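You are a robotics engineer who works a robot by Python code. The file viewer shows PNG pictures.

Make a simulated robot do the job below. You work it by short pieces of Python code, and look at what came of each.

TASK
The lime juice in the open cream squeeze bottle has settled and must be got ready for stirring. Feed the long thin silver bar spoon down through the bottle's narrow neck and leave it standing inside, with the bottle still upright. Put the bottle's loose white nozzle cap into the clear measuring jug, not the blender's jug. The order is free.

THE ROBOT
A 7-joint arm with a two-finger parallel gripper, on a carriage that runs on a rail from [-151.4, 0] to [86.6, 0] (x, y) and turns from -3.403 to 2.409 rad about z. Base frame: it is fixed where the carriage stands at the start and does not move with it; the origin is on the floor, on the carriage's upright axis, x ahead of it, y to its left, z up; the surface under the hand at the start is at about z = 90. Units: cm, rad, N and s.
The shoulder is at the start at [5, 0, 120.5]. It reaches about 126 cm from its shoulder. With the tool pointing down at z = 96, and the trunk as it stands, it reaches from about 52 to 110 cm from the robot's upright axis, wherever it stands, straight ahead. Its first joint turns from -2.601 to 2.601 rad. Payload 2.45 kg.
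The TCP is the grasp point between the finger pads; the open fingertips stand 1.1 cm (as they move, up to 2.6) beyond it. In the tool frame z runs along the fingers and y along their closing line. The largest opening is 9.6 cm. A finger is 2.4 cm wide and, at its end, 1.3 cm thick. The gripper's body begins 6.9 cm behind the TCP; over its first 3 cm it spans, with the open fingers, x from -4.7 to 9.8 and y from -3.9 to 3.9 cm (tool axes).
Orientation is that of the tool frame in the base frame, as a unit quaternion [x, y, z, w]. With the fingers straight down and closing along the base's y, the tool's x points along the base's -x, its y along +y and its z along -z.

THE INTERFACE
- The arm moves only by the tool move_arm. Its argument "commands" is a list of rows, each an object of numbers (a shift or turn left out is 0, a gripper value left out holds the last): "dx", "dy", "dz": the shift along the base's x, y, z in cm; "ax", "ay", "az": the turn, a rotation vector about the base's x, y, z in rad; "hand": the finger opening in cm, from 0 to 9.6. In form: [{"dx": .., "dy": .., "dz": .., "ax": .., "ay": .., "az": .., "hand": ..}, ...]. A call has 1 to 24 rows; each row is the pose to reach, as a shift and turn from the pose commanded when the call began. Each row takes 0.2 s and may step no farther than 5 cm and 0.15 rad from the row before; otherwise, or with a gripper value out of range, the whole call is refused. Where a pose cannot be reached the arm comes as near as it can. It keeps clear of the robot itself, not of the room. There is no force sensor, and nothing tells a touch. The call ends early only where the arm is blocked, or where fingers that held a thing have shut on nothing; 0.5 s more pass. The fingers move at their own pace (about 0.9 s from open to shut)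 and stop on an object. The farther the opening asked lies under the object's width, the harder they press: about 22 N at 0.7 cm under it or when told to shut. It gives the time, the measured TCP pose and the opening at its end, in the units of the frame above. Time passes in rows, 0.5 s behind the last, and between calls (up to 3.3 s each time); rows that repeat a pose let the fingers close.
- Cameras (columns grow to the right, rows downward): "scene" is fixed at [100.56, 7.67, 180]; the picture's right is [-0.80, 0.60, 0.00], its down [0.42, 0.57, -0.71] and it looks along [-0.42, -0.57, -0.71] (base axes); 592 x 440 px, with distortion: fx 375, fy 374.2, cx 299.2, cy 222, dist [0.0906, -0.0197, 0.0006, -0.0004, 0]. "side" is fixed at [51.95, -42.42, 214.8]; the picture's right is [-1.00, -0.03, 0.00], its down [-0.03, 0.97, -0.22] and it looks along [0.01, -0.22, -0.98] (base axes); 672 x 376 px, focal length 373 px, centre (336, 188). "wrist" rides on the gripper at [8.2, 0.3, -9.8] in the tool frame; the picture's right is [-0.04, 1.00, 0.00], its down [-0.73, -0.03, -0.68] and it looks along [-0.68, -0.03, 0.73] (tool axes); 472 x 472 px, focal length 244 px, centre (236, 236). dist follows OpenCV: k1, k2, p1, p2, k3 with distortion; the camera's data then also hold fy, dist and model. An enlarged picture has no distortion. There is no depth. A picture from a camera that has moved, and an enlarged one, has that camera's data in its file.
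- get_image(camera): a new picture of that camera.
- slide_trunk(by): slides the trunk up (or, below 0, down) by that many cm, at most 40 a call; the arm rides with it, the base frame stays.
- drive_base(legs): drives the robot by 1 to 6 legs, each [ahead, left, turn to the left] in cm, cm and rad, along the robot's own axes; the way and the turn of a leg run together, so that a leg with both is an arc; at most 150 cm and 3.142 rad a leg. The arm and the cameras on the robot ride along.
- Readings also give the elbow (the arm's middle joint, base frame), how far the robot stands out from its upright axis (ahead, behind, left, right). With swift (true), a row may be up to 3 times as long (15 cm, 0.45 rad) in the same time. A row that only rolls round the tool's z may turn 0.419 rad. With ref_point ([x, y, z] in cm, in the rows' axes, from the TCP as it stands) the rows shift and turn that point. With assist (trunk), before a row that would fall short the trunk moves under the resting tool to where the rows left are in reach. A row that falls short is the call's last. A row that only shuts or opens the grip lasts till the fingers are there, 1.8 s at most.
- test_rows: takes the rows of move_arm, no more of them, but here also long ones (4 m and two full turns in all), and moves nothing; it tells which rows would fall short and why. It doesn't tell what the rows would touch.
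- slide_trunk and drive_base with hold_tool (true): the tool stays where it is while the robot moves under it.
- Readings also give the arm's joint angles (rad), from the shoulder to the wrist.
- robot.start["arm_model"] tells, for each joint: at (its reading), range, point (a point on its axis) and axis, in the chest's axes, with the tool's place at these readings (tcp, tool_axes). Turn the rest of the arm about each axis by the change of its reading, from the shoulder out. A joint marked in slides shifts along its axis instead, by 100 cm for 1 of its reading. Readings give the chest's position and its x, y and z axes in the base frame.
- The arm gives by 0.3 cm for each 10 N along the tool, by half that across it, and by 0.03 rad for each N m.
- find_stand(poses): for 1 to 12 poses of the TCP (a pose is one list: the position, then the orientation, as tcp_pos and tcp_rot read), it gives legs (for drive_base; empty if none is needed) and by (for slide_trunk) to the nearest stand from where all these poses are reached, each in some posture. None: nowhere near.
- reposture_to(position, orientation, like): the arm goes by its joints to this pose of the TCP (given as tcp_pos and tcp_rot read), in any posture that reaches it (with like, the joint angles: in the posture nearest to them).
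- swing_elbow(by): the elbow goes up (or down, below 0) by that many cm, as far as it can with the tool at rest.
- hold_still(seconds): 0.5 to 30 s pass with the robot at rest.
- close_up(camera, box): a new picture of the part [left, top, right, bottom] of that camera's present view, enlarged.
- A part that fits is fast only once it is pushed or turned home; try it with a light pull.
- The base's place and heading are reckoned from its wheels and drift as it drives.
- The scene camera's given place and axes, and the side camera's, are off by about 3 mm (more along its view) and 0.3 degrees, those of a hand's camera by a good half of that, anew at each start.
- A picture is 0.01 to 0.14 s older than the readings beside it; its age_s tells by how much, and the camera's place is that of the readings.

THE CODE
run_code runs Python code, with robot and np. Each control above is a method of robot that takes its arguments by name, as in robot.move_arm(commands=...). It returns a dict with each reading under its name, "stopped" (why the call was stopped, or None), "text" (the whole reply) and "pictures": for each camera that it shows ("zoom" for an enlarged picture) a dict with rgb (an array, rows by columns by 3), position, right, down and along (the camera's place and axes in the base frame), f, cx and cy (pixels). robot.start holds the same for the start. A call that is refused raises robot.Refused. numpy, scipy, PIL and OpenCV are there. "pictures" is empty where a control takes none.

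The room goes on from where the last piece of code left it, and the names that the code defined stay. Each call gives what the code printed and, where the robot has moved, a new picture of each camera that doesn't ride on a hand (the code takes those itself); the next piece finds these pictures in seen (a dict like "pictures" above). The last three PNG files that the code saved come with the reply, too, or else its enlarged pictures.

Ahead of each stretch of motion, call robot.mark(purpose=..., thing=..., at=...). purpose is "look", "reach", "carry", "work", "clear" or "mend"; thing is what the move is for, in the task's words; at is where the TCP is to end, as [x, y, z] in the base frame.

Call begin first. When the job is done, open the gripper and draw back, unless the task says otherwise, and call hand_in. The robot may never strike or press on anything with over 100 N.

Request:
begin()

```text
The code runs in /workdir/runs/start0.
time: 0.0
tcp_pos: [13.06, -88.51, 130.88]
tcp_rot: [0.0, 1.0, 0.0, 0.0]
width: 9.61
joint angles: [1.48, 1.918, 0.243, 0.243, 0.0, -1.918, -1.48]
elbow: [12.17, -79.0, 149.33]
trunk travel left (down, up): [-71.0, 0.0]
robot x, y, heading: [0.21, -0.13, 0.003]
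stands out: [107.6, 172.4, 26.3, 95.4]
chest position: [-0.09, 0.01, 120.39]
chest axes: [[1.0, 0.0, 0.0], [0.0, 1.0, 0.0], [0.0, 0.0, 1.0]]
at 0 s; pictures: scene, side
```

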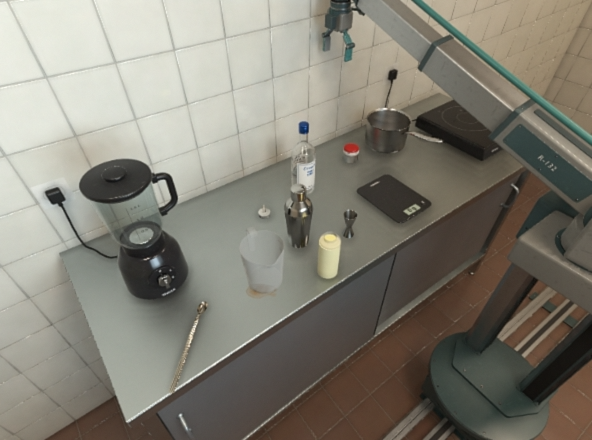

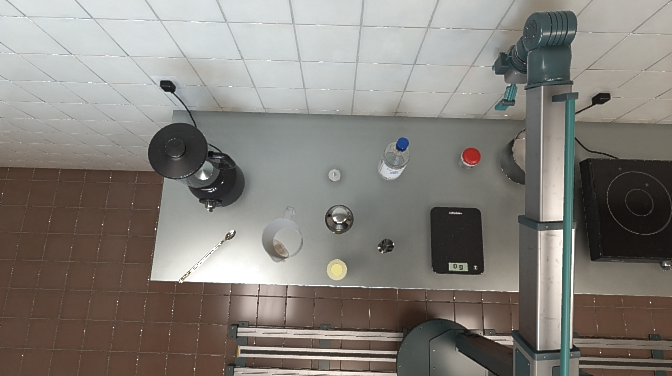

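```python
import json
from PIL import Image
print(robot.start.keys())
print(robot.start['arm_model'])
print(robot.start['text'])
for k,v in robot.start['pictures'].items():
    print(k,{a:b for a,b in v.items() if a!='rgb'})
def cu(cam,box,name):
    r=robot.close_up(camera=cam,box=box)
    p=r['pictures']['zoom']
    Image.fromarray(p['rgb']).save(name)
    print(name,p['rgb'].shape,{a:b for a,b in p.items() if a!='rgb'})
    return p
z1=cu('scene',[130,280,250,400],'z1.png')
z2=cu('side',[160,205,260,305],'z2.png')
z3=cu('scene',[225,170,365,310],'z3.png')
```

```text
dict_keys(['stopped', 'text', 'time', 'tcp_pos', 'tcp_rot', 'width', 'joint angles', 'elbow', 'trunk travel left (down, up)', 'robot x, y, heading', 'stands out', 'chest position', 'chest axes', 'pictures', 'arm_model'])
{'at': [1.48004, 1.91759, 0.24225, 0.24225, 0.0, -1.91759, -1.47986], 'range': [[-2.56563, 2.56563], [0.66323, 2.40855], [0.0, 0.29671], [0.0, 0.29671], [-2.86234, 2.86234], [-2.00713, 2.00713], [-3.00197, 3.00197]], 'point': [[5.0, 0.0, -13.0], [5.0, 0.0, 0.0], [9.97, -54.53, 19.79], [12.2, -79.1, 28.7], [12.2, -79.1, 28.7], [13.06, -88.46, 32.1], [13.05, -88.46, 25.6]], 'axis': [[0.0, 0.0, -1.0], [-0.9959, -0.0907, 0.0], [0.0853, -0.9366, 0.3398], [0.0853, -0.9366, 0.3398], [0.0853, -0.9366, 0.3398], [-0.9959, -0.0907, 0.0001], [-0.0001, 0.0, -1.0]], 'slides': [False, False, True, True, False, False, False], 'tcp': [13.05, -88.46, 10.44], 'tool_axes': [[-1.0, 0.0001, 0.0001], [0.0001, 1.0, 0.0], [-0.0001, 0.0, -1.0]]}
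time: 0.0
tcp_pos: [13.06, -88.51, 130.88]
tcp_rot: [0.0, 1.0, 0.0, 0.0]
width: 9.61
joint angles: [1.48, 1.918, 0.243, 0.243, 0.0, -1.918, -1.48]
elbow: [12.17, -79.0, 149.33]
trunk travel left (down, up): [-71.0, 0.0]
robot x, y, heading: [0.21, -0.13, 0.003]
stands out: [107.6, 172.4, 26.3, 95.4]
chest position: [-0.09, 0.01, 120.39]
chest axes: [[1.0, 0.0, 0.0], [0.0, 1.0, 0.0], [0.0, 0.0, 1.0]]
scene {'position': array([100.56,   7.67, 180.  ]), 'right': array([-0.8017,  0.5978,  0.    ]), 'down': array([ 0.4216,  0.5655, -0.7089]), 'along': array([-0.4237, -0.5683, -0.7053]), 'f': 375.0, 'cx': 299.2, 'cy': 222.0, 'fy': 374.2, 'dist': array([ 0.0906, -0.0197,  0.0006, -0.0004,  0.    ]), 'model': 'radial', 'age_s': 0.029}
wrist {'position': array([  4.91, -88.11, 140.86]), 'right': array([4.020e-02, 9.992e-01, 7.000e-04]), 'down': array([ 0.7338, -0.03  ,  0.6786]), 'along': array([ 0.6782, -0.0268, -0.7344]), 'f': 244.0, 'cx': 236.0, 'cy': 236.0, 'age_s': 0.046}
side {'position': array([ 51.95, -42.42, 214.8 ]), 'right': array([-0.9996, -0.03  ,  0.    ]), 'down': array([-0.0292,  0.9747, -0.2217]), 'along': array([ 0.0066, -0.2216, -0.9751]), 'f': 372.7, 'cx': 336.0, 'cy': 188.0, 'age_s': 0.033}
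z1.png (444, 592, 3) {'position': array([100.56,   7.67, 180.  ]), 'right': array([-0.8017,  0.5978,  0.    ]), 'down': array([ 0.4216,  0.5655, -0.7089]), 'along': array([-0.4237, -0.5683, -0.7053]), 'f': 1413.8, 'cx': 699.5, 'cy': -214.8, 'age_s': 0.029}
z2.png (376, 672, 3) {'position': array([ 51.95, -42.42, 214.8 ]), 'right': array([-0.9996, -0.03  ,  0.    ]), 'down': array([-0.0292,  0.9747, -0.2217]), 'along': array([ 0.0066, -0.2216, -0.9751]), 'f': 1401.2, 'cx': 809.8, 'cy': -63.9, 'age_s': 0.033}
z3.png (444, 592, 3) {'position': array([100.56,   7.67, 180.  ]), 'right': array([-0.8017,  0.5978,  0.    ]), 'down': array([ 0.4216,  0.5655, -0.7089]), 'along': array([-0.4237, -0.5683, -0.7053]), 'f': 1191.0, 'cx': 309.1, 'cy': 165.2, 'age_s': 0.029}
at 0 s; pictures: z1.png, z2.png, z3.png
```

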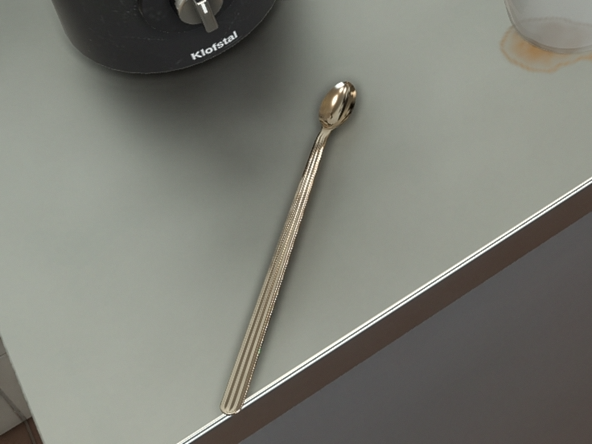

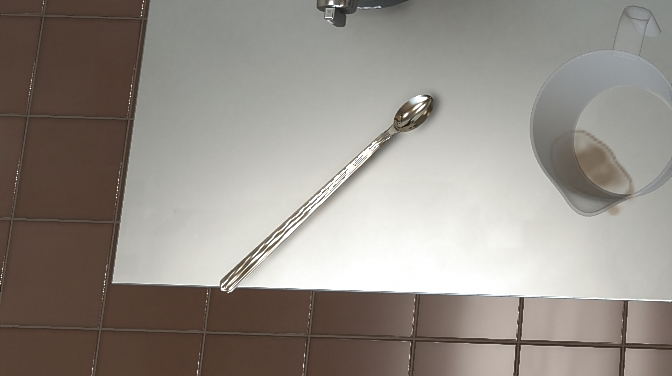

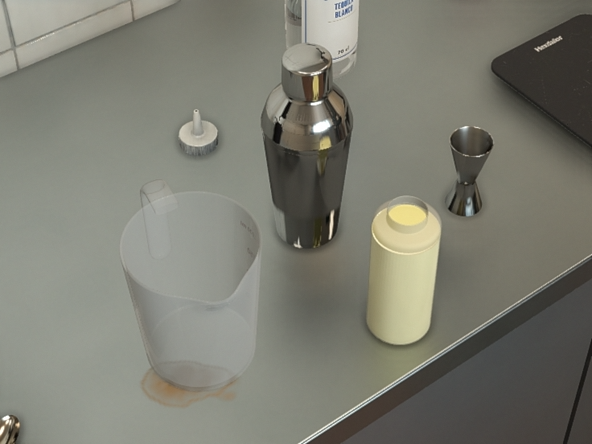

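```python
z4=cu('scene',[290,218,370,288],'z4.png')
z5=cu('side',[305,240,370,300],'z5.png')
z6=cu('scene',[230,180,300,240],'z6.png')
```

```text
z4.png (444, 592, 3) {'position': array([100.56,   7.67, 180.  ]), 'right': array([-0.8017,  0.5978,  0.    ]), 'down': array([ 0.4216,  0.5655, -0.7089]), 'along': array([-0.4237, -0.5683, -0.7053]), 'f': 2379.3, 'cx': 100.9, 'cy': 25.5, 'age_s': 0.029}
z5.png (376, 672, 3) {'position': array([ 51.95, -42.42, 214.8 ]), 'right': array([-0.9996, -0.03  ,  0.    ]), 'down': array([-0.0292,  0.9747, -0.2217]), 'along': array([ 0.0066, -0.2216, -0.9751]), 'f': 2335.4, 'cx': 326.6, 'cy': -325.9, 'age_s': 0.033}
z6.png (444, 592, 3) {'position': array([100.56,   7.67, 180.  ]), 'right': array([-0.8017,  0.5978,  0.    ]), 'down': array([ 0.4216,  0.5655, -0.7089]), 'along': array([-0.4237, -0.5683, -0.7053]), 'f': 2773.7, 'cx': 548.0, 'cy': 310.7, 'age_s': 0.029}
at 0 s; pictures: z4.png, z5.png, z6.png
```

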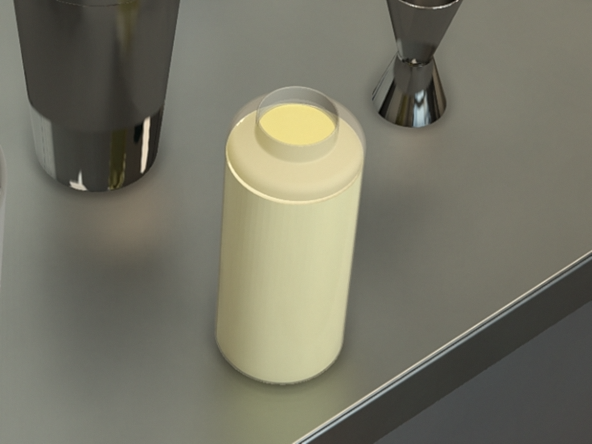

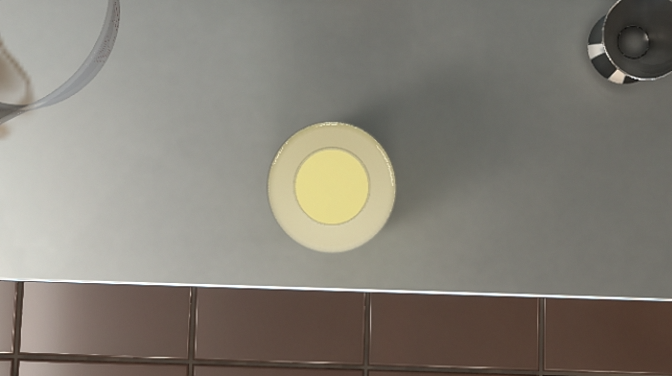

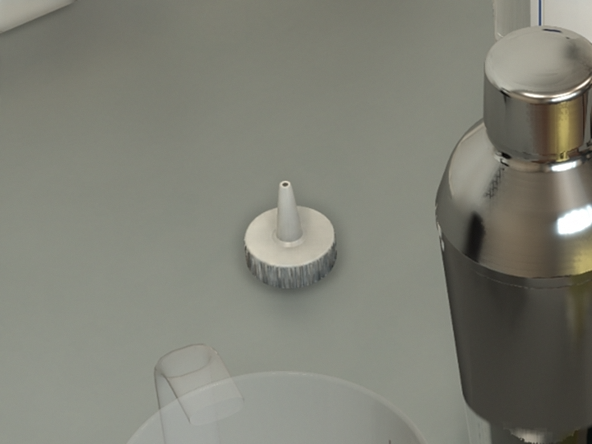

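```python
z7=cu('side',[305,145,370,205],'z7.png')
z8=cu('side',[250,190,370,290],'z8.png')
w0=robot.get_image(camera='wrist')['pictures']['wrist']
Image.fromarray(w0['rgb']).save('w0.png')
```

```text
z7.png (376, 672, 3) {'position': array([ 51.95, -42.42, 214.8 ]), 'right': array([-0.9996, -0.03  ,  0.    ]), 'down': array([-0.0292,  0.9747, -0.2217]), 'along': array([ 0.0066, -0.2216, -0.9751]), 'f': 2335.4, 'cx': 326.6, 'cy': 269.5, 'age_s': 0.033}
z8.png (376, 672, 3) {'position': array([ 51.95, -42.42, 214.8 ]), 'right': array([-0.9996, -0.03  ,  0.    ]), 'down': array([-0.0292,  0.9747, -0.2217]), 'along': array([ 0.0066, -0.2216, -0.9751]), 'f': 1401.2, 'cx': 433.8, 'cy': -7.5, 'age_s': 0.033}
at 0 s; pictures: z7.png, z8.png, w0.png
```

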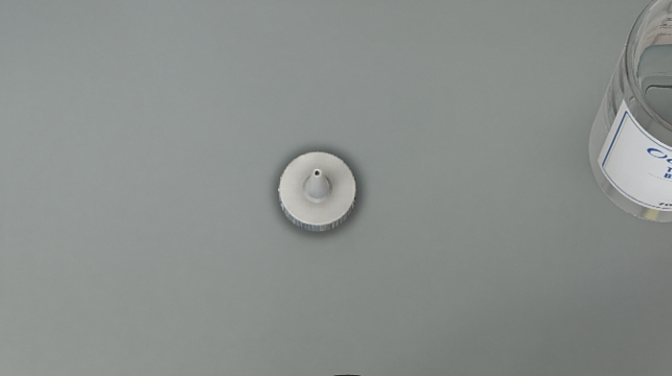

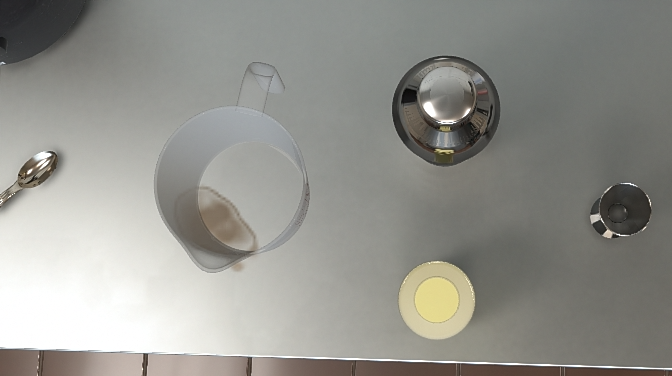

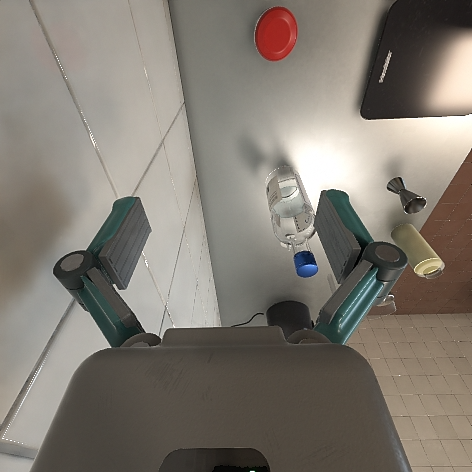

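```python
def ray(p,u,v):
    d=np.array(p['right'])*(u-p['cx'])/p['f']+np.array(p['down'])*(v-p['cy'])/p.get('fy',p['f'])+np.array(p['along'])
    return np.array(p['position'],float),d/np.linalg.norm(d)
def onz(p,u,v,z):
    o,d=ray(p,u,v); return o+d*(z-o[2])/d[2]
def tri(*obs):
    A=np.zeros((3,3));b=np.zeros(3);rs=[ray(*o) for o in obs]
    for o,d in rs:
        M=np.eye(3)-np.outer(d,d);A+=M;b+=M@o
    x=np.linalg.solve(A,b)
    return x.round(2),[round(float(np.linalg.norm(np.cross(x-o,d))),2) for o,d in rs]
def proj(p,X):
    d=np.array(X,float)-p['position']
    z=d@p['along']
    return np.array([p['cx']+p['f']*(d@p['right'])/z,p['cy']+p.get('fy',p['f'])*(d@p['down'])/z]).T
np.set_printoptions(suppress=True,precision=3)
print('cap tip',tri((z6,285.5,184),(z7,317,172.5)))
print('cap top centre',tri((z6,289.5,237),(z7,317.5,188)))
print('neck rim',tri((z4,298,116),(z5,332,186)))
print('spoon handle end',tri((z1,229,413),(z2,223,290)))
print('spoon bowl tip',tri((z1,347,82),(z2,431,96)))
print('spoon neck',tri((z1,327,129),(z2,393,131)))
print('jigger top',tri((z3,471.5,141),(z8,625,209)))
print('corner',onz(z2,112,283,90))
print('edge', onz(z2,112,283,90), onz(z2,672,301,90), onz(z5,0,280,90), onz(z5,672,298,90))
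print('edge scene', onz(z1,178,443,90), onz(z1,592,178,90), onz(z4,293,443,90), onz(z4,592,252,90))
print('bottle base',onz(z4,279,384,90),onz(z4,216,335,90),onz(z4,343,342,90))
```

```text
cap tip (array([ 53.57, -75.28,  94.08]), [0.17, 0.17])
cap top centre (array([ 53.57, -75.32,  90.69]), [0.19, 0.19])
neck rim (array([ 51.79, -43.35, 104.78]), [0.09, 0.09])
spoon handle end (array([103.05, -38.04,  89.3 ]), [0.26, 0.26])
spoon bowl tip (array([ 86.19, -55.27,  90.04]), [0.16, 0.16])
spoon neck (array([ 89.18, -52.08,  90.6 ]), [0.24, 0.24])
jigger top (array([ 36.52, -51.14,  98.38]), [0.08, 0.08])
corner [112.191 -38.222  90.   ]
edge [112.191 -38.222  90.   ] [ 63.707 -38.169  90.   ] [ 68.727 -38.133  90.   ] [ 33.967 -38.275  90.   ]
edge scene [106.488 -38.037  90.   ] [ 76.061 -37.88   90.   ] [ 55.603 -37.976  90.   ] [ 36.618 -37.876  90.   ]
bottle base [ 53.994 -40.908  90.   ] [ 54.557 -44.898  90.   ] [ 50.    -40.982  90.   ]
at 0 s; pictures: none, as the robot has not moved
```

```python
g1=cu('scene',[300,0,390,68],'g1.png')
g2=cu('side',[470,0,610,130],'g2.png')
g3=cu('scene',[320,0,592,220],'g3.png')
print('shaker top',tri((z3,307,58),(z8,447,94)))
S=robot.start['pictures']
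print('tequila top',tri((S['scene'],303.5,124),(S['side'],403,143)))
print('jug spout',tri((z3,219,303),(z8,208,271)))
print('jug handle top',tri((z3,153,183),(z8,262,65)))
```

```text
g1.png (444, 592, 3) {'position': array([100.56,   7.67, 180.  ]), 'right': array([-0.802,  0.598,  0.   ]), 'down': array([ 0.422,  0.566, -0.709]), 'along': array([-0.424, -0.568, -0.705]), 'f': 2511.7, 'cx': -5.4, 'cy': 1455.4, 'age_s': 0.029}
g2.png (376, 672, 3) {'position': array([ 51.95, -42.42, 214.8 ]), 'right': array([-1.  , -0.03,  0.  ]), 'down': array([-0.029,  0.975, -0.222]), 'along': array([ 0.007, -0.222, -0.975]), 'f': 1077.9, 'cx': -254.0, 'cy': 543.8, 'age_s': 0.033}
g3.png (444, 592, 3) {'position': array([100.56,   7.67, 180.  ]), 'right': array([-0.802,  0.598,  0.   ]), 'down': array([ 0.422,  0.566, -0.709]), 'along': array([-0.424, -0.568, -0.705]), 'f': 775.9, 'cx': -9.4, 'cy': 448.0, 'age_s': 0.029}
shaker top (array([ 51.52, -58.22, 111.76]), [0.12, 0.12])
tequila top (array([ 34.63, -78.09, 117.07]), [0.21, 0.21])
jug spout (array([ 69.87, -45.16, 103.74]), [0.36, 0.36])
jug handle top (array([ 66.58, -61.58, 102.24]), [0.08, 0.08])
at 0 s; pictures: g1.png, g2.png, g3.png
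```

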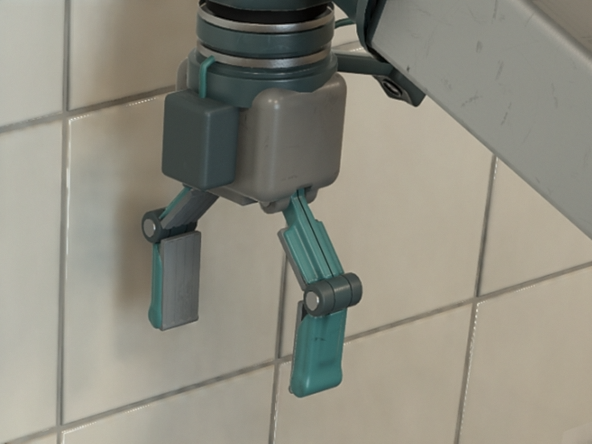

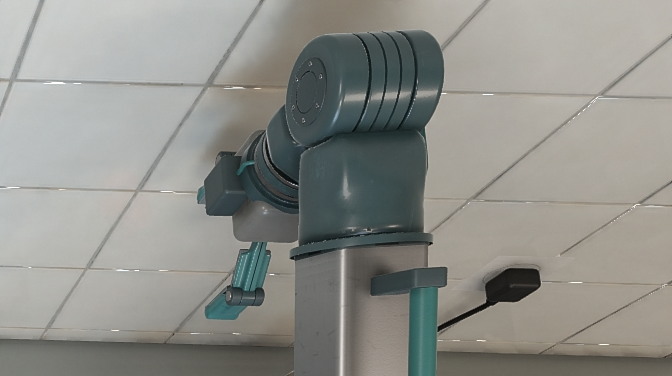

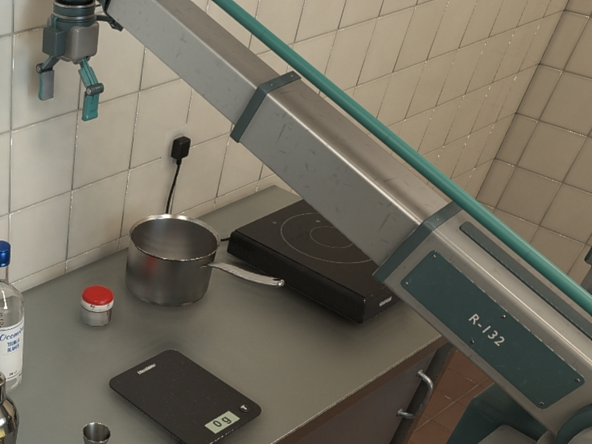

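```python
import cv2
from scipy.spatial.transform import Rotation as R
from scipy.optimize import least_squares
def draw(p,polys,name,scale=1,col=(255,0,0)):
    im=cv2.resize(p['rgb'].copy(),None,fx=scale,fy=scale,interpolation=cv2.INTER_CUBIC)
    for P in polys:
        q=proj(p,np.atleast_2d(P)).reshape(-1,2)
        q=(q+0.5)*scale-0.5
        if len(q)==1: cv2.circle(im,tuple(np.round(q[0]*16).astype(int).tolist()),32,col,1,cv2.LINE_AA,4)
        else: cv2.polylines(im,[np.round(q*16).astype(np.int32)],False,col,1,cv2.LINE_AA,4)
    if name: Image.fromarray(im).save(name)
    return im
def circ(c,r,n=60):
    t=np.linspace(0,2*np.pi,n);return np.array(c)+np.c_[r*np.cos(t),r*np.sin(t),0*t]
sh=np.array([4.91,0.01,120.39]); bd=np.array([0.0853,-0.9366,0.3398]); bs=np.array([0.9959,0.0907,0]); bu=np.cross(bd,bs); bu*=np.sign(bu[2])
def boomc(X): d=np.array(X)-sh; return np.array([d@bd,d@bs,d@bu])
# intersections of boom edge rays with each other, in the boom section
def sec(p,u,v):
    o,d=ray(p,u,v); return boomc(o)[1:],np.array([d@bs,d@bu])
def isect(a,b):
    t=np.linalg.solve(np.c_[a[1],-b[1]],b[0]-a[0]); return a[0]+t[0]*a[1]
print('lower +x edge',isect(sec(g3,180,91),sec(g2,295,330)))
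print('upper -x edge',isect(sec(g3,230,34),sec(g2,428,255)))
print('wall',onz(S['side'],336,116,89.7))
def fitcirc(obs,x0):
    def res(x):
        return [np.linalg.norm(onz(p,u,v,x[2])[:2]-x[:2])-x[3] for p,u,v in obs]
    r=least_squares(res,x0); return r.x,np.abs(r.fun).max()
print('jug rim',fitcirc([(z8,154,185),(z8,232,106),(z8,310,185),(z8,177,129),(z8,287,129),(z8,288,238),(z3,121,246),(z3,190,192),(z3,260,240),(z3,150,290),(z3,240,205),(z3,140,208)],[69,-52,103,6]))
print('neck rim',fitcirc([(z5,294,186),(z5,370,186),(z5,332,147.5),(z5,332,224.5),(z4,256,116),(z4,339.5,118),(z4,298,86),(z4,297,146)],[52,-43,105,1.8]))
print('cap top',fitcirc([(z7,279.5,188),(z7,355.5,188),(z7,317.5,151.5),(z7,317.5,225),(z6,244.5,237),(z6,335,237),(z6,290,267.5),(z6,300,206.5)],[53,-75,91,2]))
a=draw(z3,[circ([69.3,-52.8,103.3],6.1),circ([69.3,-52.8,89.6],4.9),circ([51.8,-43.35,89.6],2.9)],'o1.png',2)
a=draw(z8,[circ([69.3,-52.8,103.3],6.1),circ([69.3,-52.8,89.6],4.9)],'o2.png',2)
```

```text
lower +x edge [ 1.512 -5.215]
upper -x edge [-2.931  2.669]
wall [ 53.593 -97.423  89.7  ]
jug rim (array([ 68.313, -51.987, 103.89 ,   6.064]), np.float64(0.4313478097046124))
neck rim (array([ 51.796, -43.357, 104.789,   1.765]), np.float64(0.13358901991633876))
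cap top (array([ 53.573, -75.289,  90.774,   2.097]), np.float64(0.21052774732300916))
at 0 s; pictures: o1.png, o2.png
```

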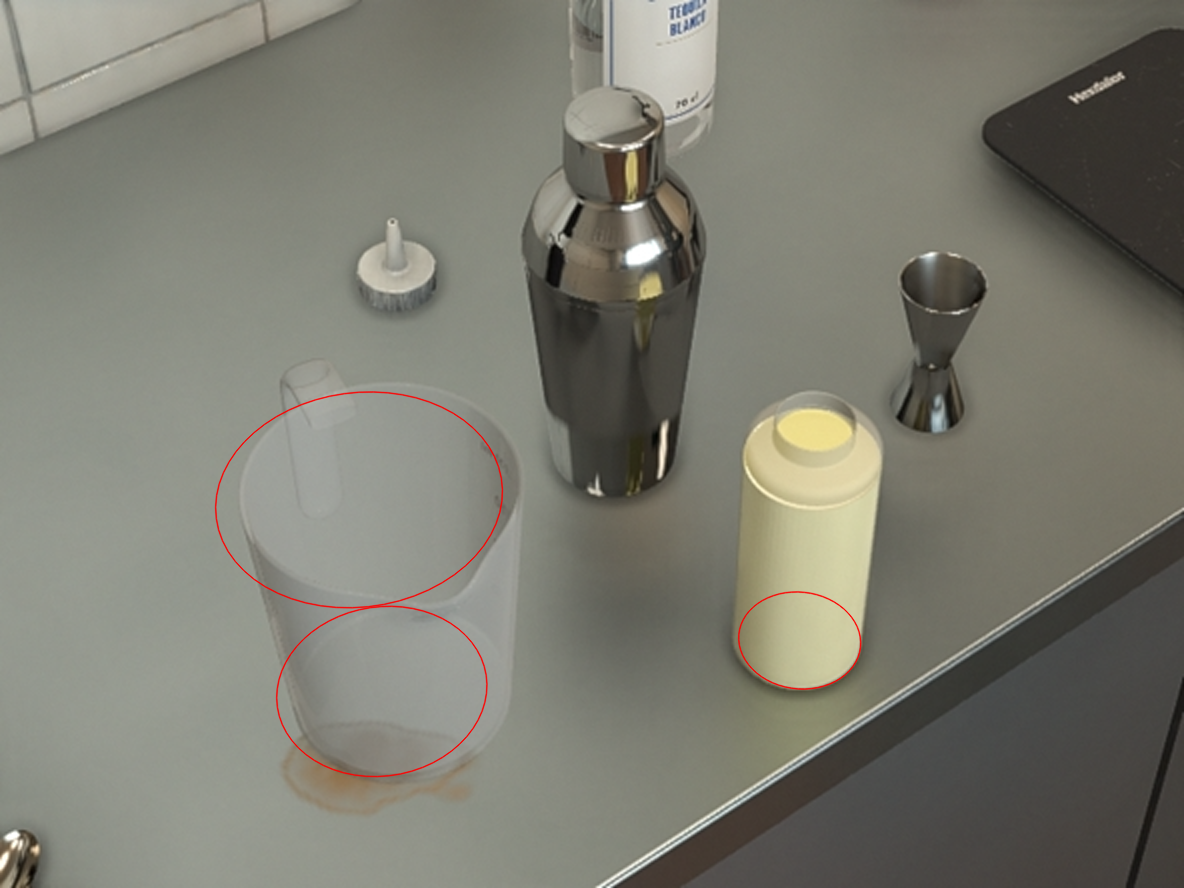

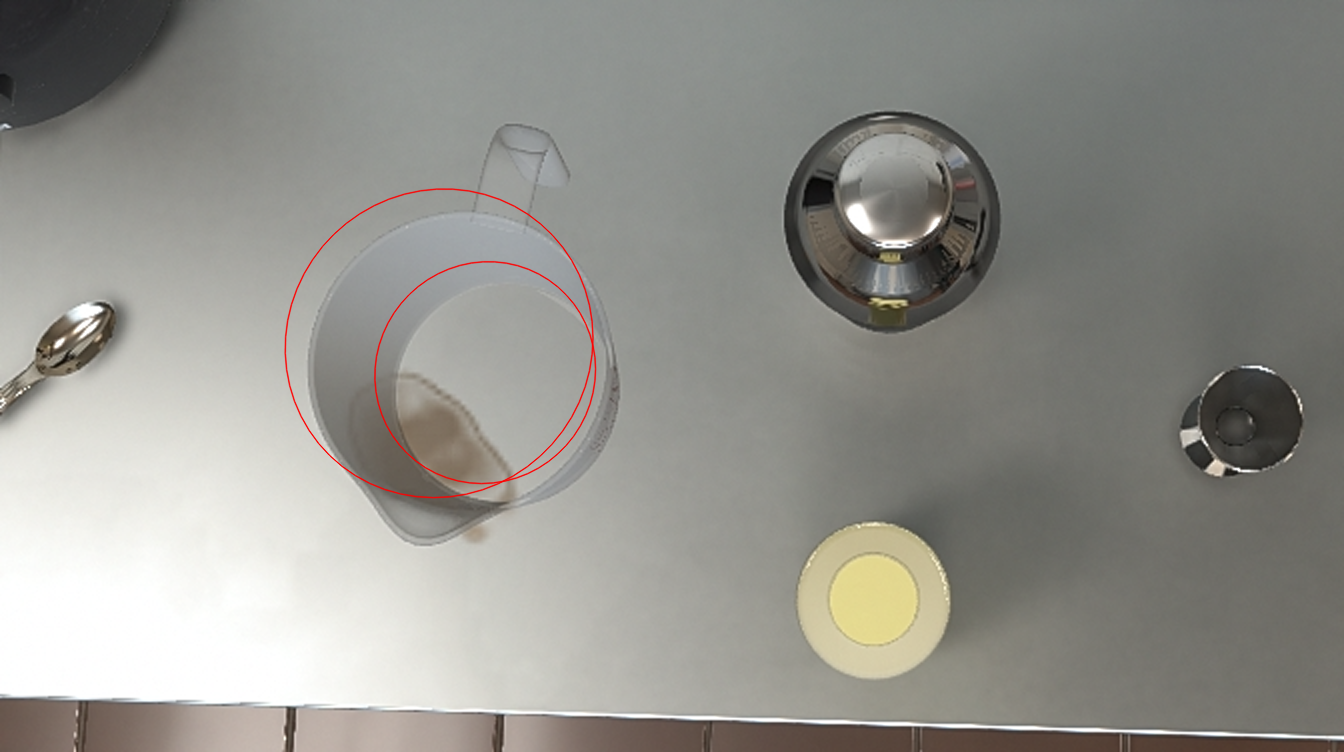

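```python
from scipy.spatial.transform import Slerp
from math import comb
cmdP=np.array(robot.start['tcp_pos'],float); cmdR=R.from_quat(robot.start['tcp_rot']); cmdH=9.6
def down(azdeg):
    a=np.radians(azdeg); x=np.array([np.cos(a),np.sin(a),0]); z=np.array([0,0,-1.]); return R.from_matrix(np.c_[x,np.cross(z,x),z])
def bez(C,t):
    C=np.array(C,float);n=len(C)-1
    return sum(comb(n,i)*np.outer((1-t)**(n-i)*t**i,C[i]) for i in range(n+1))
def ease(n,a=0.25,b=0.3):
    t=np.linspace(0,1,2001); v=np.minimum(1,np.minimum(t/a if a else 1,(1-t)/b if b else 1))*np.ones_like(t)
    s=np.cumsum(v); s=(s-s[0])/(s[-1]-s[0]); return np.interp(np.arange(1,n+1)/n,t,s)
def path(ctrl,R1,n,hand=None,P0=None,R0=None,H0=None,rs=(0,1),hs=(0,0.7),a=0.25,b=0.3):
    P0=cmdP if P0 is None else P0; R0=cmdR if R0 is None else R0; H0=cmdH if H0 is None else H0
    t=np.linspace(0,1,1001); B=bez([P0]+list(ctrl),t)
    L=np.r_[0,np.cumsum(np.linalg.norm(np.diff(B,axis=0),axis=1))]; L=L/L[-1] if L[-1]>1e-6 else t
    sl=Slerp([0,1],R.concatenate([R0,R1])); out=[]
    for s in ease(n,a,b):
        p=np.array([np.interp(s,L,B[:,k]) for k in range(3)])
        h=None if hand is None else H0+(hand-H0)*np.clip((s-hs[0])/(hs[1]-hs[0]),0,1)
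        out.append((p,sl(np.clip((s-rs[0])/(rs[1]-rs[0]),0,1)),h))
    return out
def rows(ps):
    out=[];lp,lr=cmdP,cmdR;ms=mr=0
    for p,r,h in ps:
        d=p-cmdP; a=(r*cmdR.inv()).as_rotvec()
        row=dict(zip(['dx','dy','dz','ax','ay','az'],[round(float(v),4) for v in np.r_[d,a]]))
        if h is not None: row['hand']=round(float(h),2)
        out.append(row); ms=max(ms,np.linalg.norm(p-lp)); mr=max(mr,(r*lr.inv()).magnitude()); lp,lr=p,r
    print('rows',len(out),'max step',round(ms,2),round(mr,3))
    return out
def go(ps,**k):
    global cmdP,cmdR,cmdH,last
    r=robot.move_arm(commands=rows(ps),**k); last=r
    cmdP,cmdR=ps[-1][0].copy(),ps[-1][1]
    hs=[h for _,_,h in ps if h is not None]
    if hs: cmdH=hs[-1]
    print(r['text']); print('stopped',r['stopped'],'cmd',cmdP,'err',np.array(r['tcp_pos'])-cmdP,(R.from_quat(r['tcp_rot'])*cmdR.inv()).as_rotvec())
    return r
def wr(name):
    p=robot.get_image(camera='wrist')['pictures']['wrist']; Image.fromarray(p['rgb']).save(name); return p
cap=np.array([53.57,-75.3])
ps=path([[45,-78,130],[*cap,128],[*cap,118],[*cap,102]],down(135),19,hand=3.6,rs=(0,0.75))
print(np.array([p for p,_,_ in ps]))
t=robot.test_rows(commands=rows(ps)); print(t['text'])
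```

```text
[[ 13.518 -88.359 130.867]
 [ 14.885 -87.91  130.827]
 [ 17.159 -87.162 130.754]
 [ 20.341 -86.117 130.634]
 [ 24.401 -84.785 130.439]
 [ 28.709 -83.373 130.157]
 [ 33.009 -81.966 129.754]
 [ 37.289 -80.569 129.159]
 [ 41.518 -79.192 128.241]
 [ 45.593 -77.869 126.751]
 [ 49.193 -76.705 124.273]
 [ 51.682 -75.903 120.594]
 [ 52.914 -75.509 116.252]
 [ 53.388 -75.358 111.939]
 [ 53.529 -75.313 108.36 ]
 [ 53.563 -75.302 105.575]
 [ 53.569 -75.3   103.586]
 [ 53.57  -75.3   102.395]
 [ 53.57  -75.3   102.   ]]
rows 19 max step 4.54 0.076
every row is in reach
at 0 s; pictures: scene, side
```

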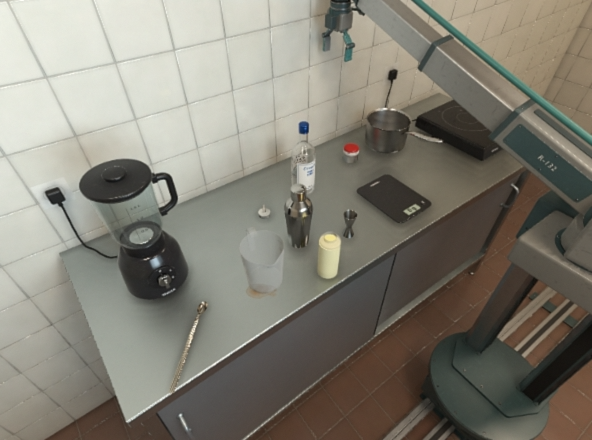

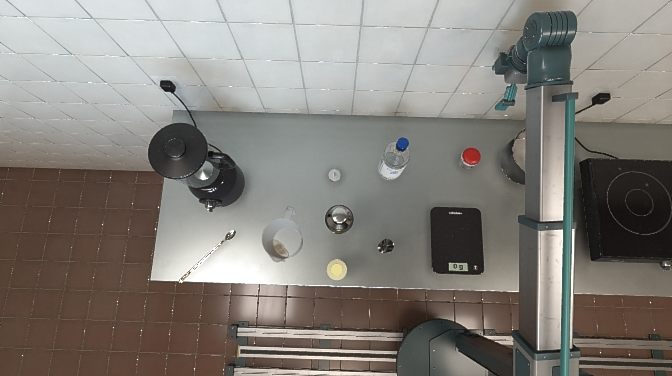

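```python
# reference pictures for later calibration, while the arm is out of the way
def cuq(cam,box): return robot.close_up(camera=cam,box=box)['pictures']['zoom']
ref={'sb':cuq('scene',[180,295,230,332]),'se':cuq('scene',[150,362,200,399]),'tb':cuq('side',[205,222,255,250]),'te':cuq('side',[160,262,210,290]),'wb':cuq('wrist',[372,165,472,290])}
robot.mark(purpose='reach',thing='white nozzle cap',at=[53.57,-75.3,94.5])
r=go(ps)
w1=wr('w1.png')
c1=cu('scene',[225,150,315,230],'c1.png')
w1z=cu('wrist',[166,120,306,260],'w1z.png')
```

```text
rows 19 max step 4.54 0.076
time: 4.4
tcp_pos: [53.47, -75.4, 102.0]
tcp_rot: [0.382, 0.924, 0.001, -0.001]
width: 3.56
joint angles: [0.998, 1.607, 0.218, 0.218, 0.0, -1.609, -0.215]
elbow: [48.29, -66.91, 123.48]
joints allow a turn about the tool's z of: [3.142, -2.793]
trunk travel left (down, up): [-71.0, 0.0]
robot x, y, heading: [0.21, -0.13, 0.003]
stands out: [107.6, 172.4, 26.3, 80.5]
chest position: [-0.09, 0.01, 120.39]
chest axes: [[1.0, 0.0, 0.0], [0.0, 1.0, 0.0], [0.0, 0.0, 1.0]]
stopped None cmd [ 53.57 -75.3  102.  ] err [-0.1 -0.1  0. ] [0.003 0.001 0.001]
c1.png (444, 592, 3) {'position': array([100.56,   7.67, 180.  ]), 'right': array([-0.802,  0.598,  0.   ]), 'down': array([ 0.422,  0.566, -0.709]), 'along': array([-0.424, -0.568, -0.705]), 'f': 2083.0, 'cx': 457.3, 'cy': 399.6, 'age_s': 0.047}
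w1z.png (472, 472, 3) {'position': array([ 47.93, -69.35, 112.  ]), 'right': array([0.734, 0.679, 0.001]), 'down': array([ 0.499, -0.54 ,  0.677]), 'along': array([ 0.461, -0.497, -0.736]), 'f': 822.7, 'cx': 236.0, 'cy': 391.1, 'age_s': 0.03}
at 4 s; pictures: scene, side, w1.png, c1.png, w1z.png
```

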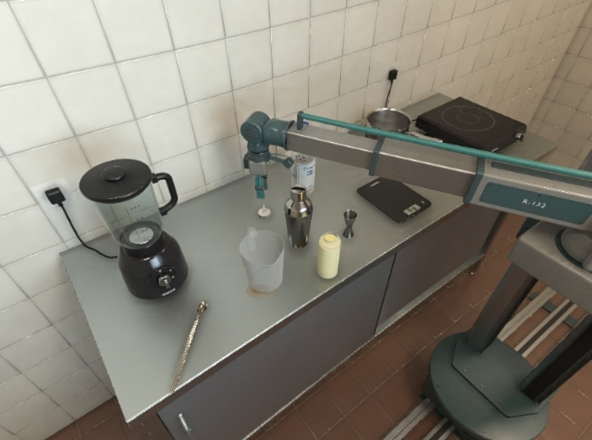

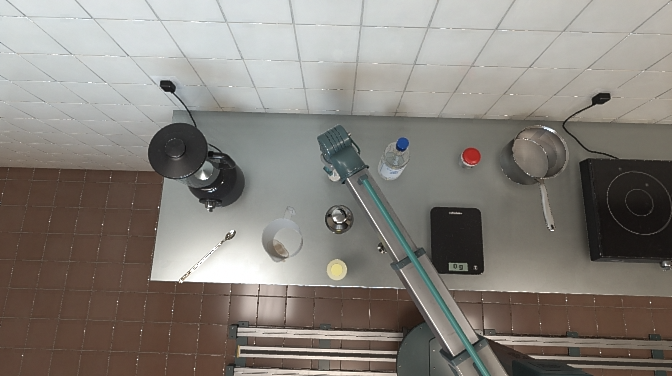

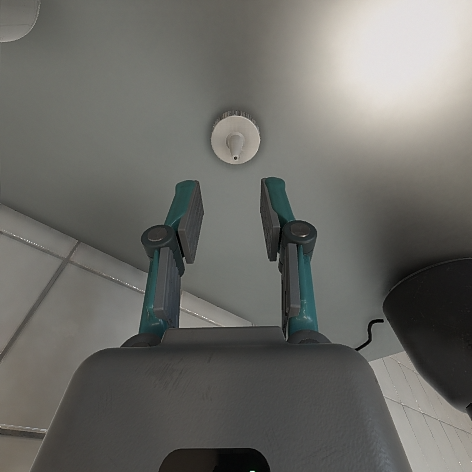

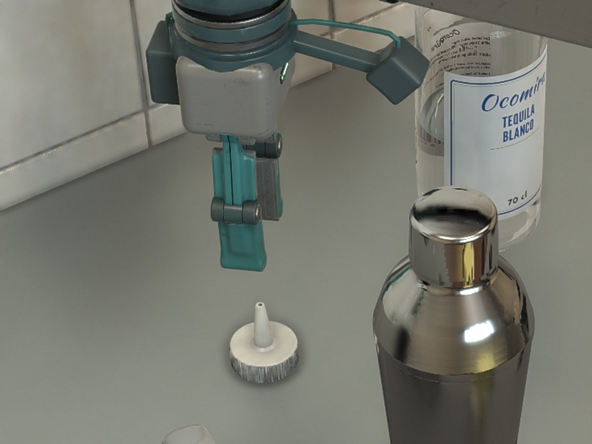

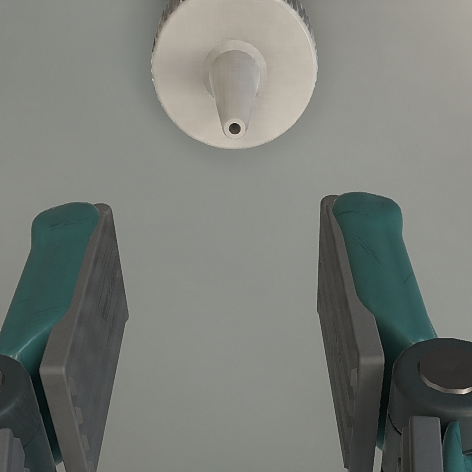

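```python
print('tip w+scene',tri((w1z,234.5,128.5),(z6,285.5,184)))
print('tip w+side',tri((w1z,234.5,128.5),(z7,317,172.5)))
print('tip all',tri((w1z,234.5,128.5),(z7,317,172.5),(z6,285.5,184)))
def tool(X,r=None):
    r=r or last; return R.from_quat(r['tcp_rot']).inv().apply(np.array(X)-r['tcp_pos'])
def toolray(p,u,v,r=None):
    r=r or last; o,d=ray(p,u,v); return tool(o,r),R.from_quat(r['tcp_rot']).inv().apply(d)
def ontool(p,u,v,k,val,r=None):
    o,d=toolray(p,u,v,r); return o+d*(val-o[k])/d[k]
for u,v,x in [(110,206,1.2),(321,198,1.2),(128,318,-1.2),(318,311,-1.2)]:
    print(ontool(w1z,u,v,0,x),ontool(w1z,u,v,1,np.sign(u-220)*1.78))
w1c=cu('wrist',[196,97,276,177],'w1c.png')
c1z=cu('scene',[230,172,296,222],'c1z.png')
r1=last
```

```text
tip w+scene (array([ 53.62, -75.52,  93.96]), [0.01, 0.01])
tip w+side (array([ 53.4 , -75.13,  94.7 ]), [0.13, 0.13])
tip all (array([ 53.56, -75.37,  94.05]), [0.12, 0.23, 0.13])
[ 1.2   -2.017  2.279] [ 1.892 -1.78   1.071]
[1.2   1.523 2.298] [-0.38   1.78   5.061]
[-1.2   -2.027  2.316] [-0.235 -1.78   1.058]
[-1.2    1.544  2.348] [-3.114  1.78   4.852]
w1c.png (472, 472, 3) {'position': array([ 47.93, -69.35, 112.  ]), 'right': array([0.734, 0.679, 0.001]), 'down': array([ 0.499, -0.54 ,  0.677]), 'along': array([ 0.461, -0.497, -0.736]), 'f': 1439.7, 'cx': 236.0, 'cy': 820.1, 'age_s': 0.03}
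c1z.png (444, 592, 3) {'position': array([100.56,   7.67, 180.  ]), 'right': array([-0.802,  0.598,  0.   ]), 'down': array([ 0.422,  0.566, -0.709]), 'along': array([-0.424, -0.568, -0.705]), 'f': 3324.9, 'cx': 615.6, 'cy': 443.9, 'age_s': 0.047}
at 4 s; pictures: w1c.png, c1z.png
```

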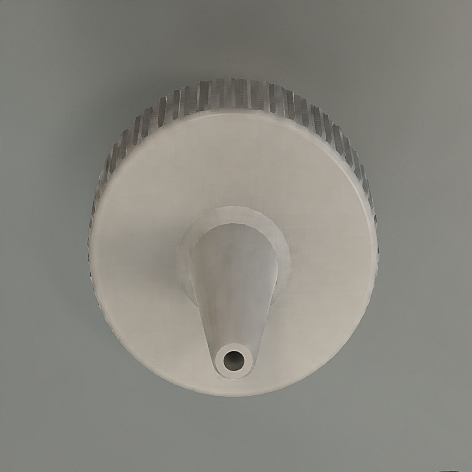

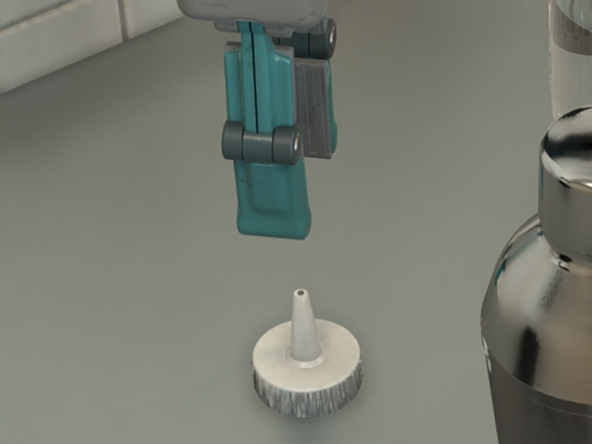

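```python
for nm,u,v,y in [('cam low',395,104,1.5),('cam left',367,76,1.5),('cam right',423,78,1.5),('bracket low',368,72,0.8),('bracket root',296,52,0.8),('box low',150,102,1.8),('body corner',182,130,3.9),('body corner',268,138,3.9)]:
    print(nm,ontool(c1,u,v,1,y))
gp=np.array([53.85,-75.22,94.6])
robot.mark(purpose='reach',thing='white nozzle cap',at=gp.tolist())
ps=path([[gp[0],gp[1],99],gp],cmdR,6,hand=2.4,hs=(0,1),a=0.3,b=0.5)
ps.append((gp,cmdR,0.0))
r=go(ps)
w2=cu('wrist',[156,150,316,310],'w2.png')
c2=cu('scene',[230,180,296,230],'c2.png')
r2=last
```

```text
cam low [ 8.825  1.5   -9.197]
cam left [  7.331   1.5   -10.912]
cam right [ 10.4    1.5  -11.09]
bracket low [  7.255   0.8   -10.667]
bracket root [  3.317   0.8   -11.594]
box low [-4.944  1.8   -8.123]
body corner [-2.626  3.9   -8.018]
body corner [ 2.175  3.9   -7.986]
rows 7 max step 2.06 0
time: 6.5
tcp_pos: [53.77, -75.22, 94.54]
tcp_rot: [0.382, 0.924, 0.001, -0.002]
width: 1.08
joint angles: [0.995, 1.524, 0.218, 0.218, 0.0, -1.525, -0.211]
elbow: [48.39, -66.7, 116.71]
joints allow a turn about the tool's z of: [3.142, -2.793]
trunk travel left (down, up): [-71.0, 0.0]
robot x, y, heading: [0.21, -0.13, 0.003]
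stands out: [107.6, 172.4, 26.3, 80.4]
chest position: [-0.09, 0.01, 120.39]
chest axes: [[1.0, 0.0, 0.0], [0.0, 1.0, 0.0], [0.0, 0.0, 1.0]]
stopped None cmd [ 53.85 -75.22  94.6 ] err [-0.08  0.   -0.06] [0.003 0.003 0.001]
w2.png (472, 472, 3) {'position': array([ 48.34, -69.27, 104.4 ]), 'right': array([0.733, 0.68 , 0.001]), 'down': array([ 0.5  , -0.54 ,  0.677]), 'along': array([ 0.461, -0.496, -0.736]), 'f': 719.8, 'cx': 236.0, 'cy': 253.7, 'age_s': 0.039}
c2.png (444, 592, 3) {'position': array([100.56,   7.67, 180.  ]), 'right': array([-0.802,  0.598,  0.   ]), 'down': array([ 0.422,  0.566, -0.709]), 'along': array([-0.424, -0.568, -0.705]), 'f': 3330.2, 'cx': 616.1, 'cy': 373.0, 'age_s': 0.023}
at 6 s; pictures: scene, side, w2.png, c2.png
```

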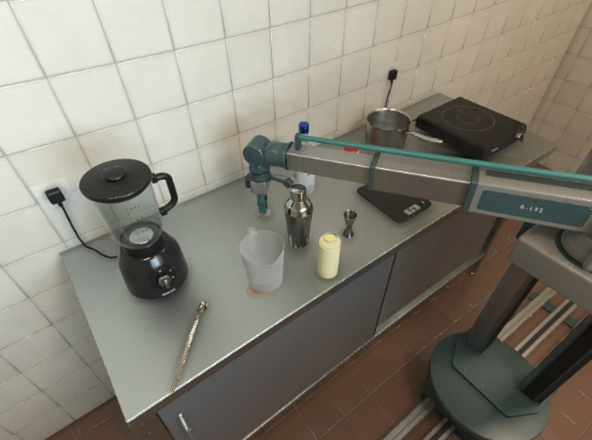

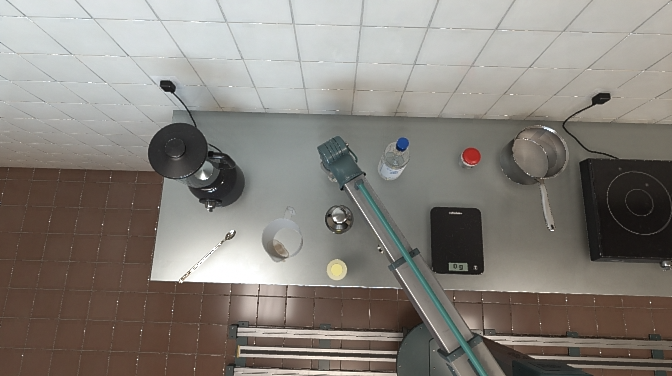

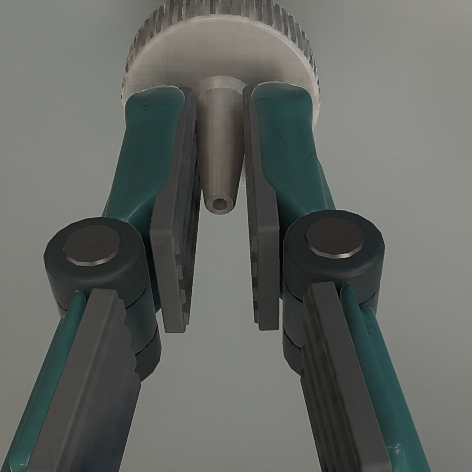

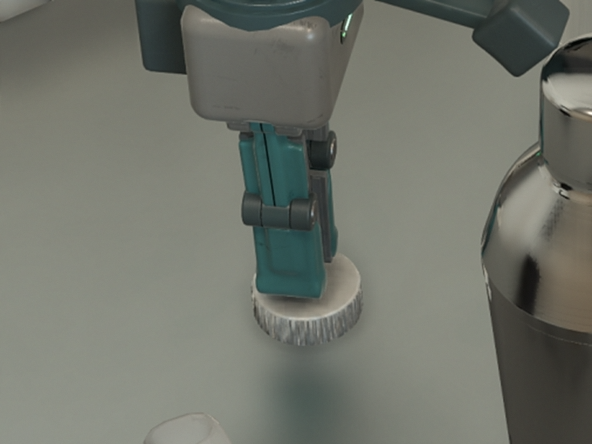

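```python
jug=np.array([68.35,-51.95])
jt=jug+0.45*np.array([np.cos(np.radians(50)),np.sin(np.radians(50))])
robot.mark(purpose='carry',thing='white nozzle cap',at=[*jt.round(2).tolist(),95.1])
ps=path([[gp[0],gp[1],106],[gp[0]+1,gp[1]+1,118],[jt[0],jt[1],119],[jt[0],jt[1],110.5]],down(50),17,rs=(0.12,1.0))
print(np.array([p for p,_,_ in ps]))
r=go(ps)
w3=wr('w3.png')
c3=cu('scene',[200,190,330,300],'c3.png')
r3=last
```

```text
[[ 53.851 -75.219  95.019]
 [ 53.86  -75.208  96.268]
 [ 53.915 -75.137  98.346]
 [ 54.111 -74.859 101.235]
 [ 54.607 -74.121 104.62 ]
 [ 55.461 -72.81  107.775]
 [ 56.673 -70.914 110.484]
 [ 58.17  -68.543 112.616]
 [ 59.855 -65.852 114.147]
 [ 61.647 -62.971 115.104]
 [ 63.49  -59.992 115.504]
 [ 65.334 -56.999 115.304]
 [ 66.901 -54.447 114.49 ]
 [ 67.972 -52.698 113.227]
 [ 68.498 -51.837 111.842]
 [ 68.631 -51.619 110.843]
 [ 68.639 -51.605 110.5  ]]
rows 17 max step 3.53 0.137
time: 10.2
tcp_pos: [68.62, -51.53, 110.6]
tcp_rot: [0.906, 0.424, -0.001, 0.0]
width: 1.08
joint angles: [0.681, 1.712, 0.183, 0.183, -0.002, -1.712, 1.585]
elbow: [60.84, -45.34, 131.25]
joints allow a turn about the tool's z of: [1.396, -4.538]
trunk travel left (down, up): [-71.0, 0.0]
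robot x, y, heading: [0.21, -0.13, 0.003]
stands out: [107.6, 172.4, 26.3, 56.7]
chest position: [-0.09, 0.01, 120.39]
chest axes: [[1.0, 0.0, 0.0], [0.0, 1.0, 0.0], [0.0, 0.0, 1.0]]
stopped None cmd [ 68.639 -51.605 110.5  ] err [-0.019  0.075  0.1  ] [-0.001  0.002  0.003]
c3.png (444, 592, 3) {'position': array([100.56,   7.67, 180.  ]), 'right': array([-0.802,  0.598,  0.   ]), 'down': array([ 0.422,  0.566, -0.709]), 'along': array([-0.424, -0.568, -0.705]), 'f': 1515.5, 'cx': 432.6, 'cy': 129.5, 'age_s': 0.036}
at 10 s; pictures: scene, side, w3.png, c3.png
```

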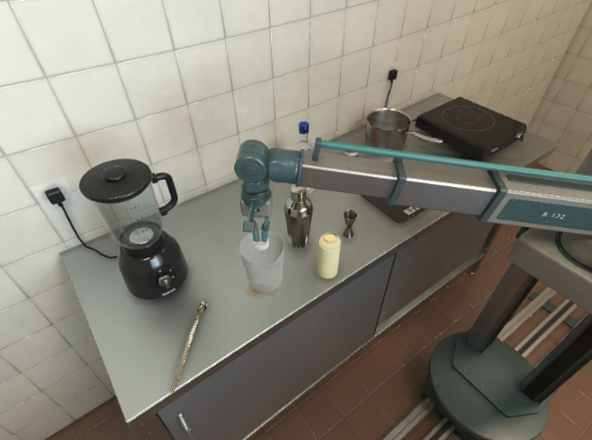

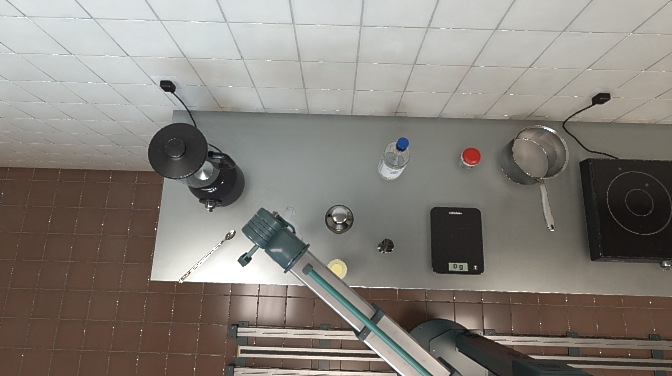

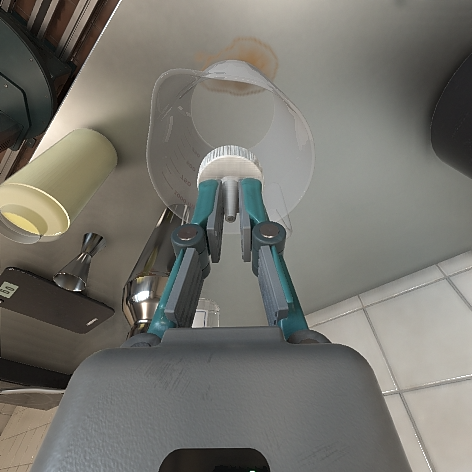

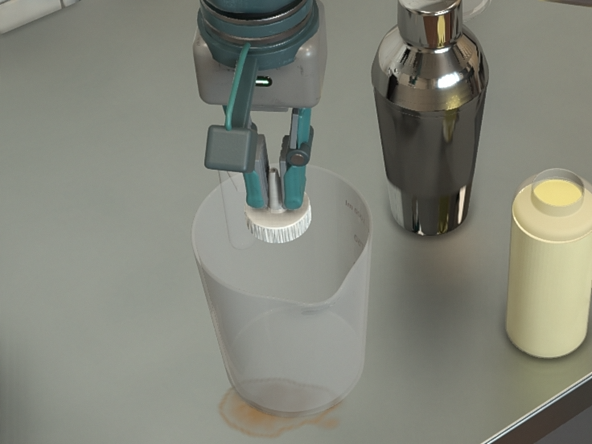

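```python
def fixw(p,dy=0.245):
    q=dict(p); q['position']=np.array(p['position'])+dy*np.array(p['right']); return q
w3z=cuq('wrist',[130,45,330,245]); w3b=cuq('wrist',[0,120,130,250])
draw(fixw(w3z),[circ([*jug,103.9],6.05),circ([*jug,89.7],4.75)],'o1.png',2)
draw(fixw(w3b),[circ([51.8,-43.35,104.8],1.77),circ([51.8,-43.35,89.5],2.9)],'o2.png',2)
draw(c3,[circ([*jug,103.9],6.05),circ([*jug,89.5],4.9)],'o3.png',2);
```

```text
at 10 s; pictures: o1.png, o2.png, o3.png
```

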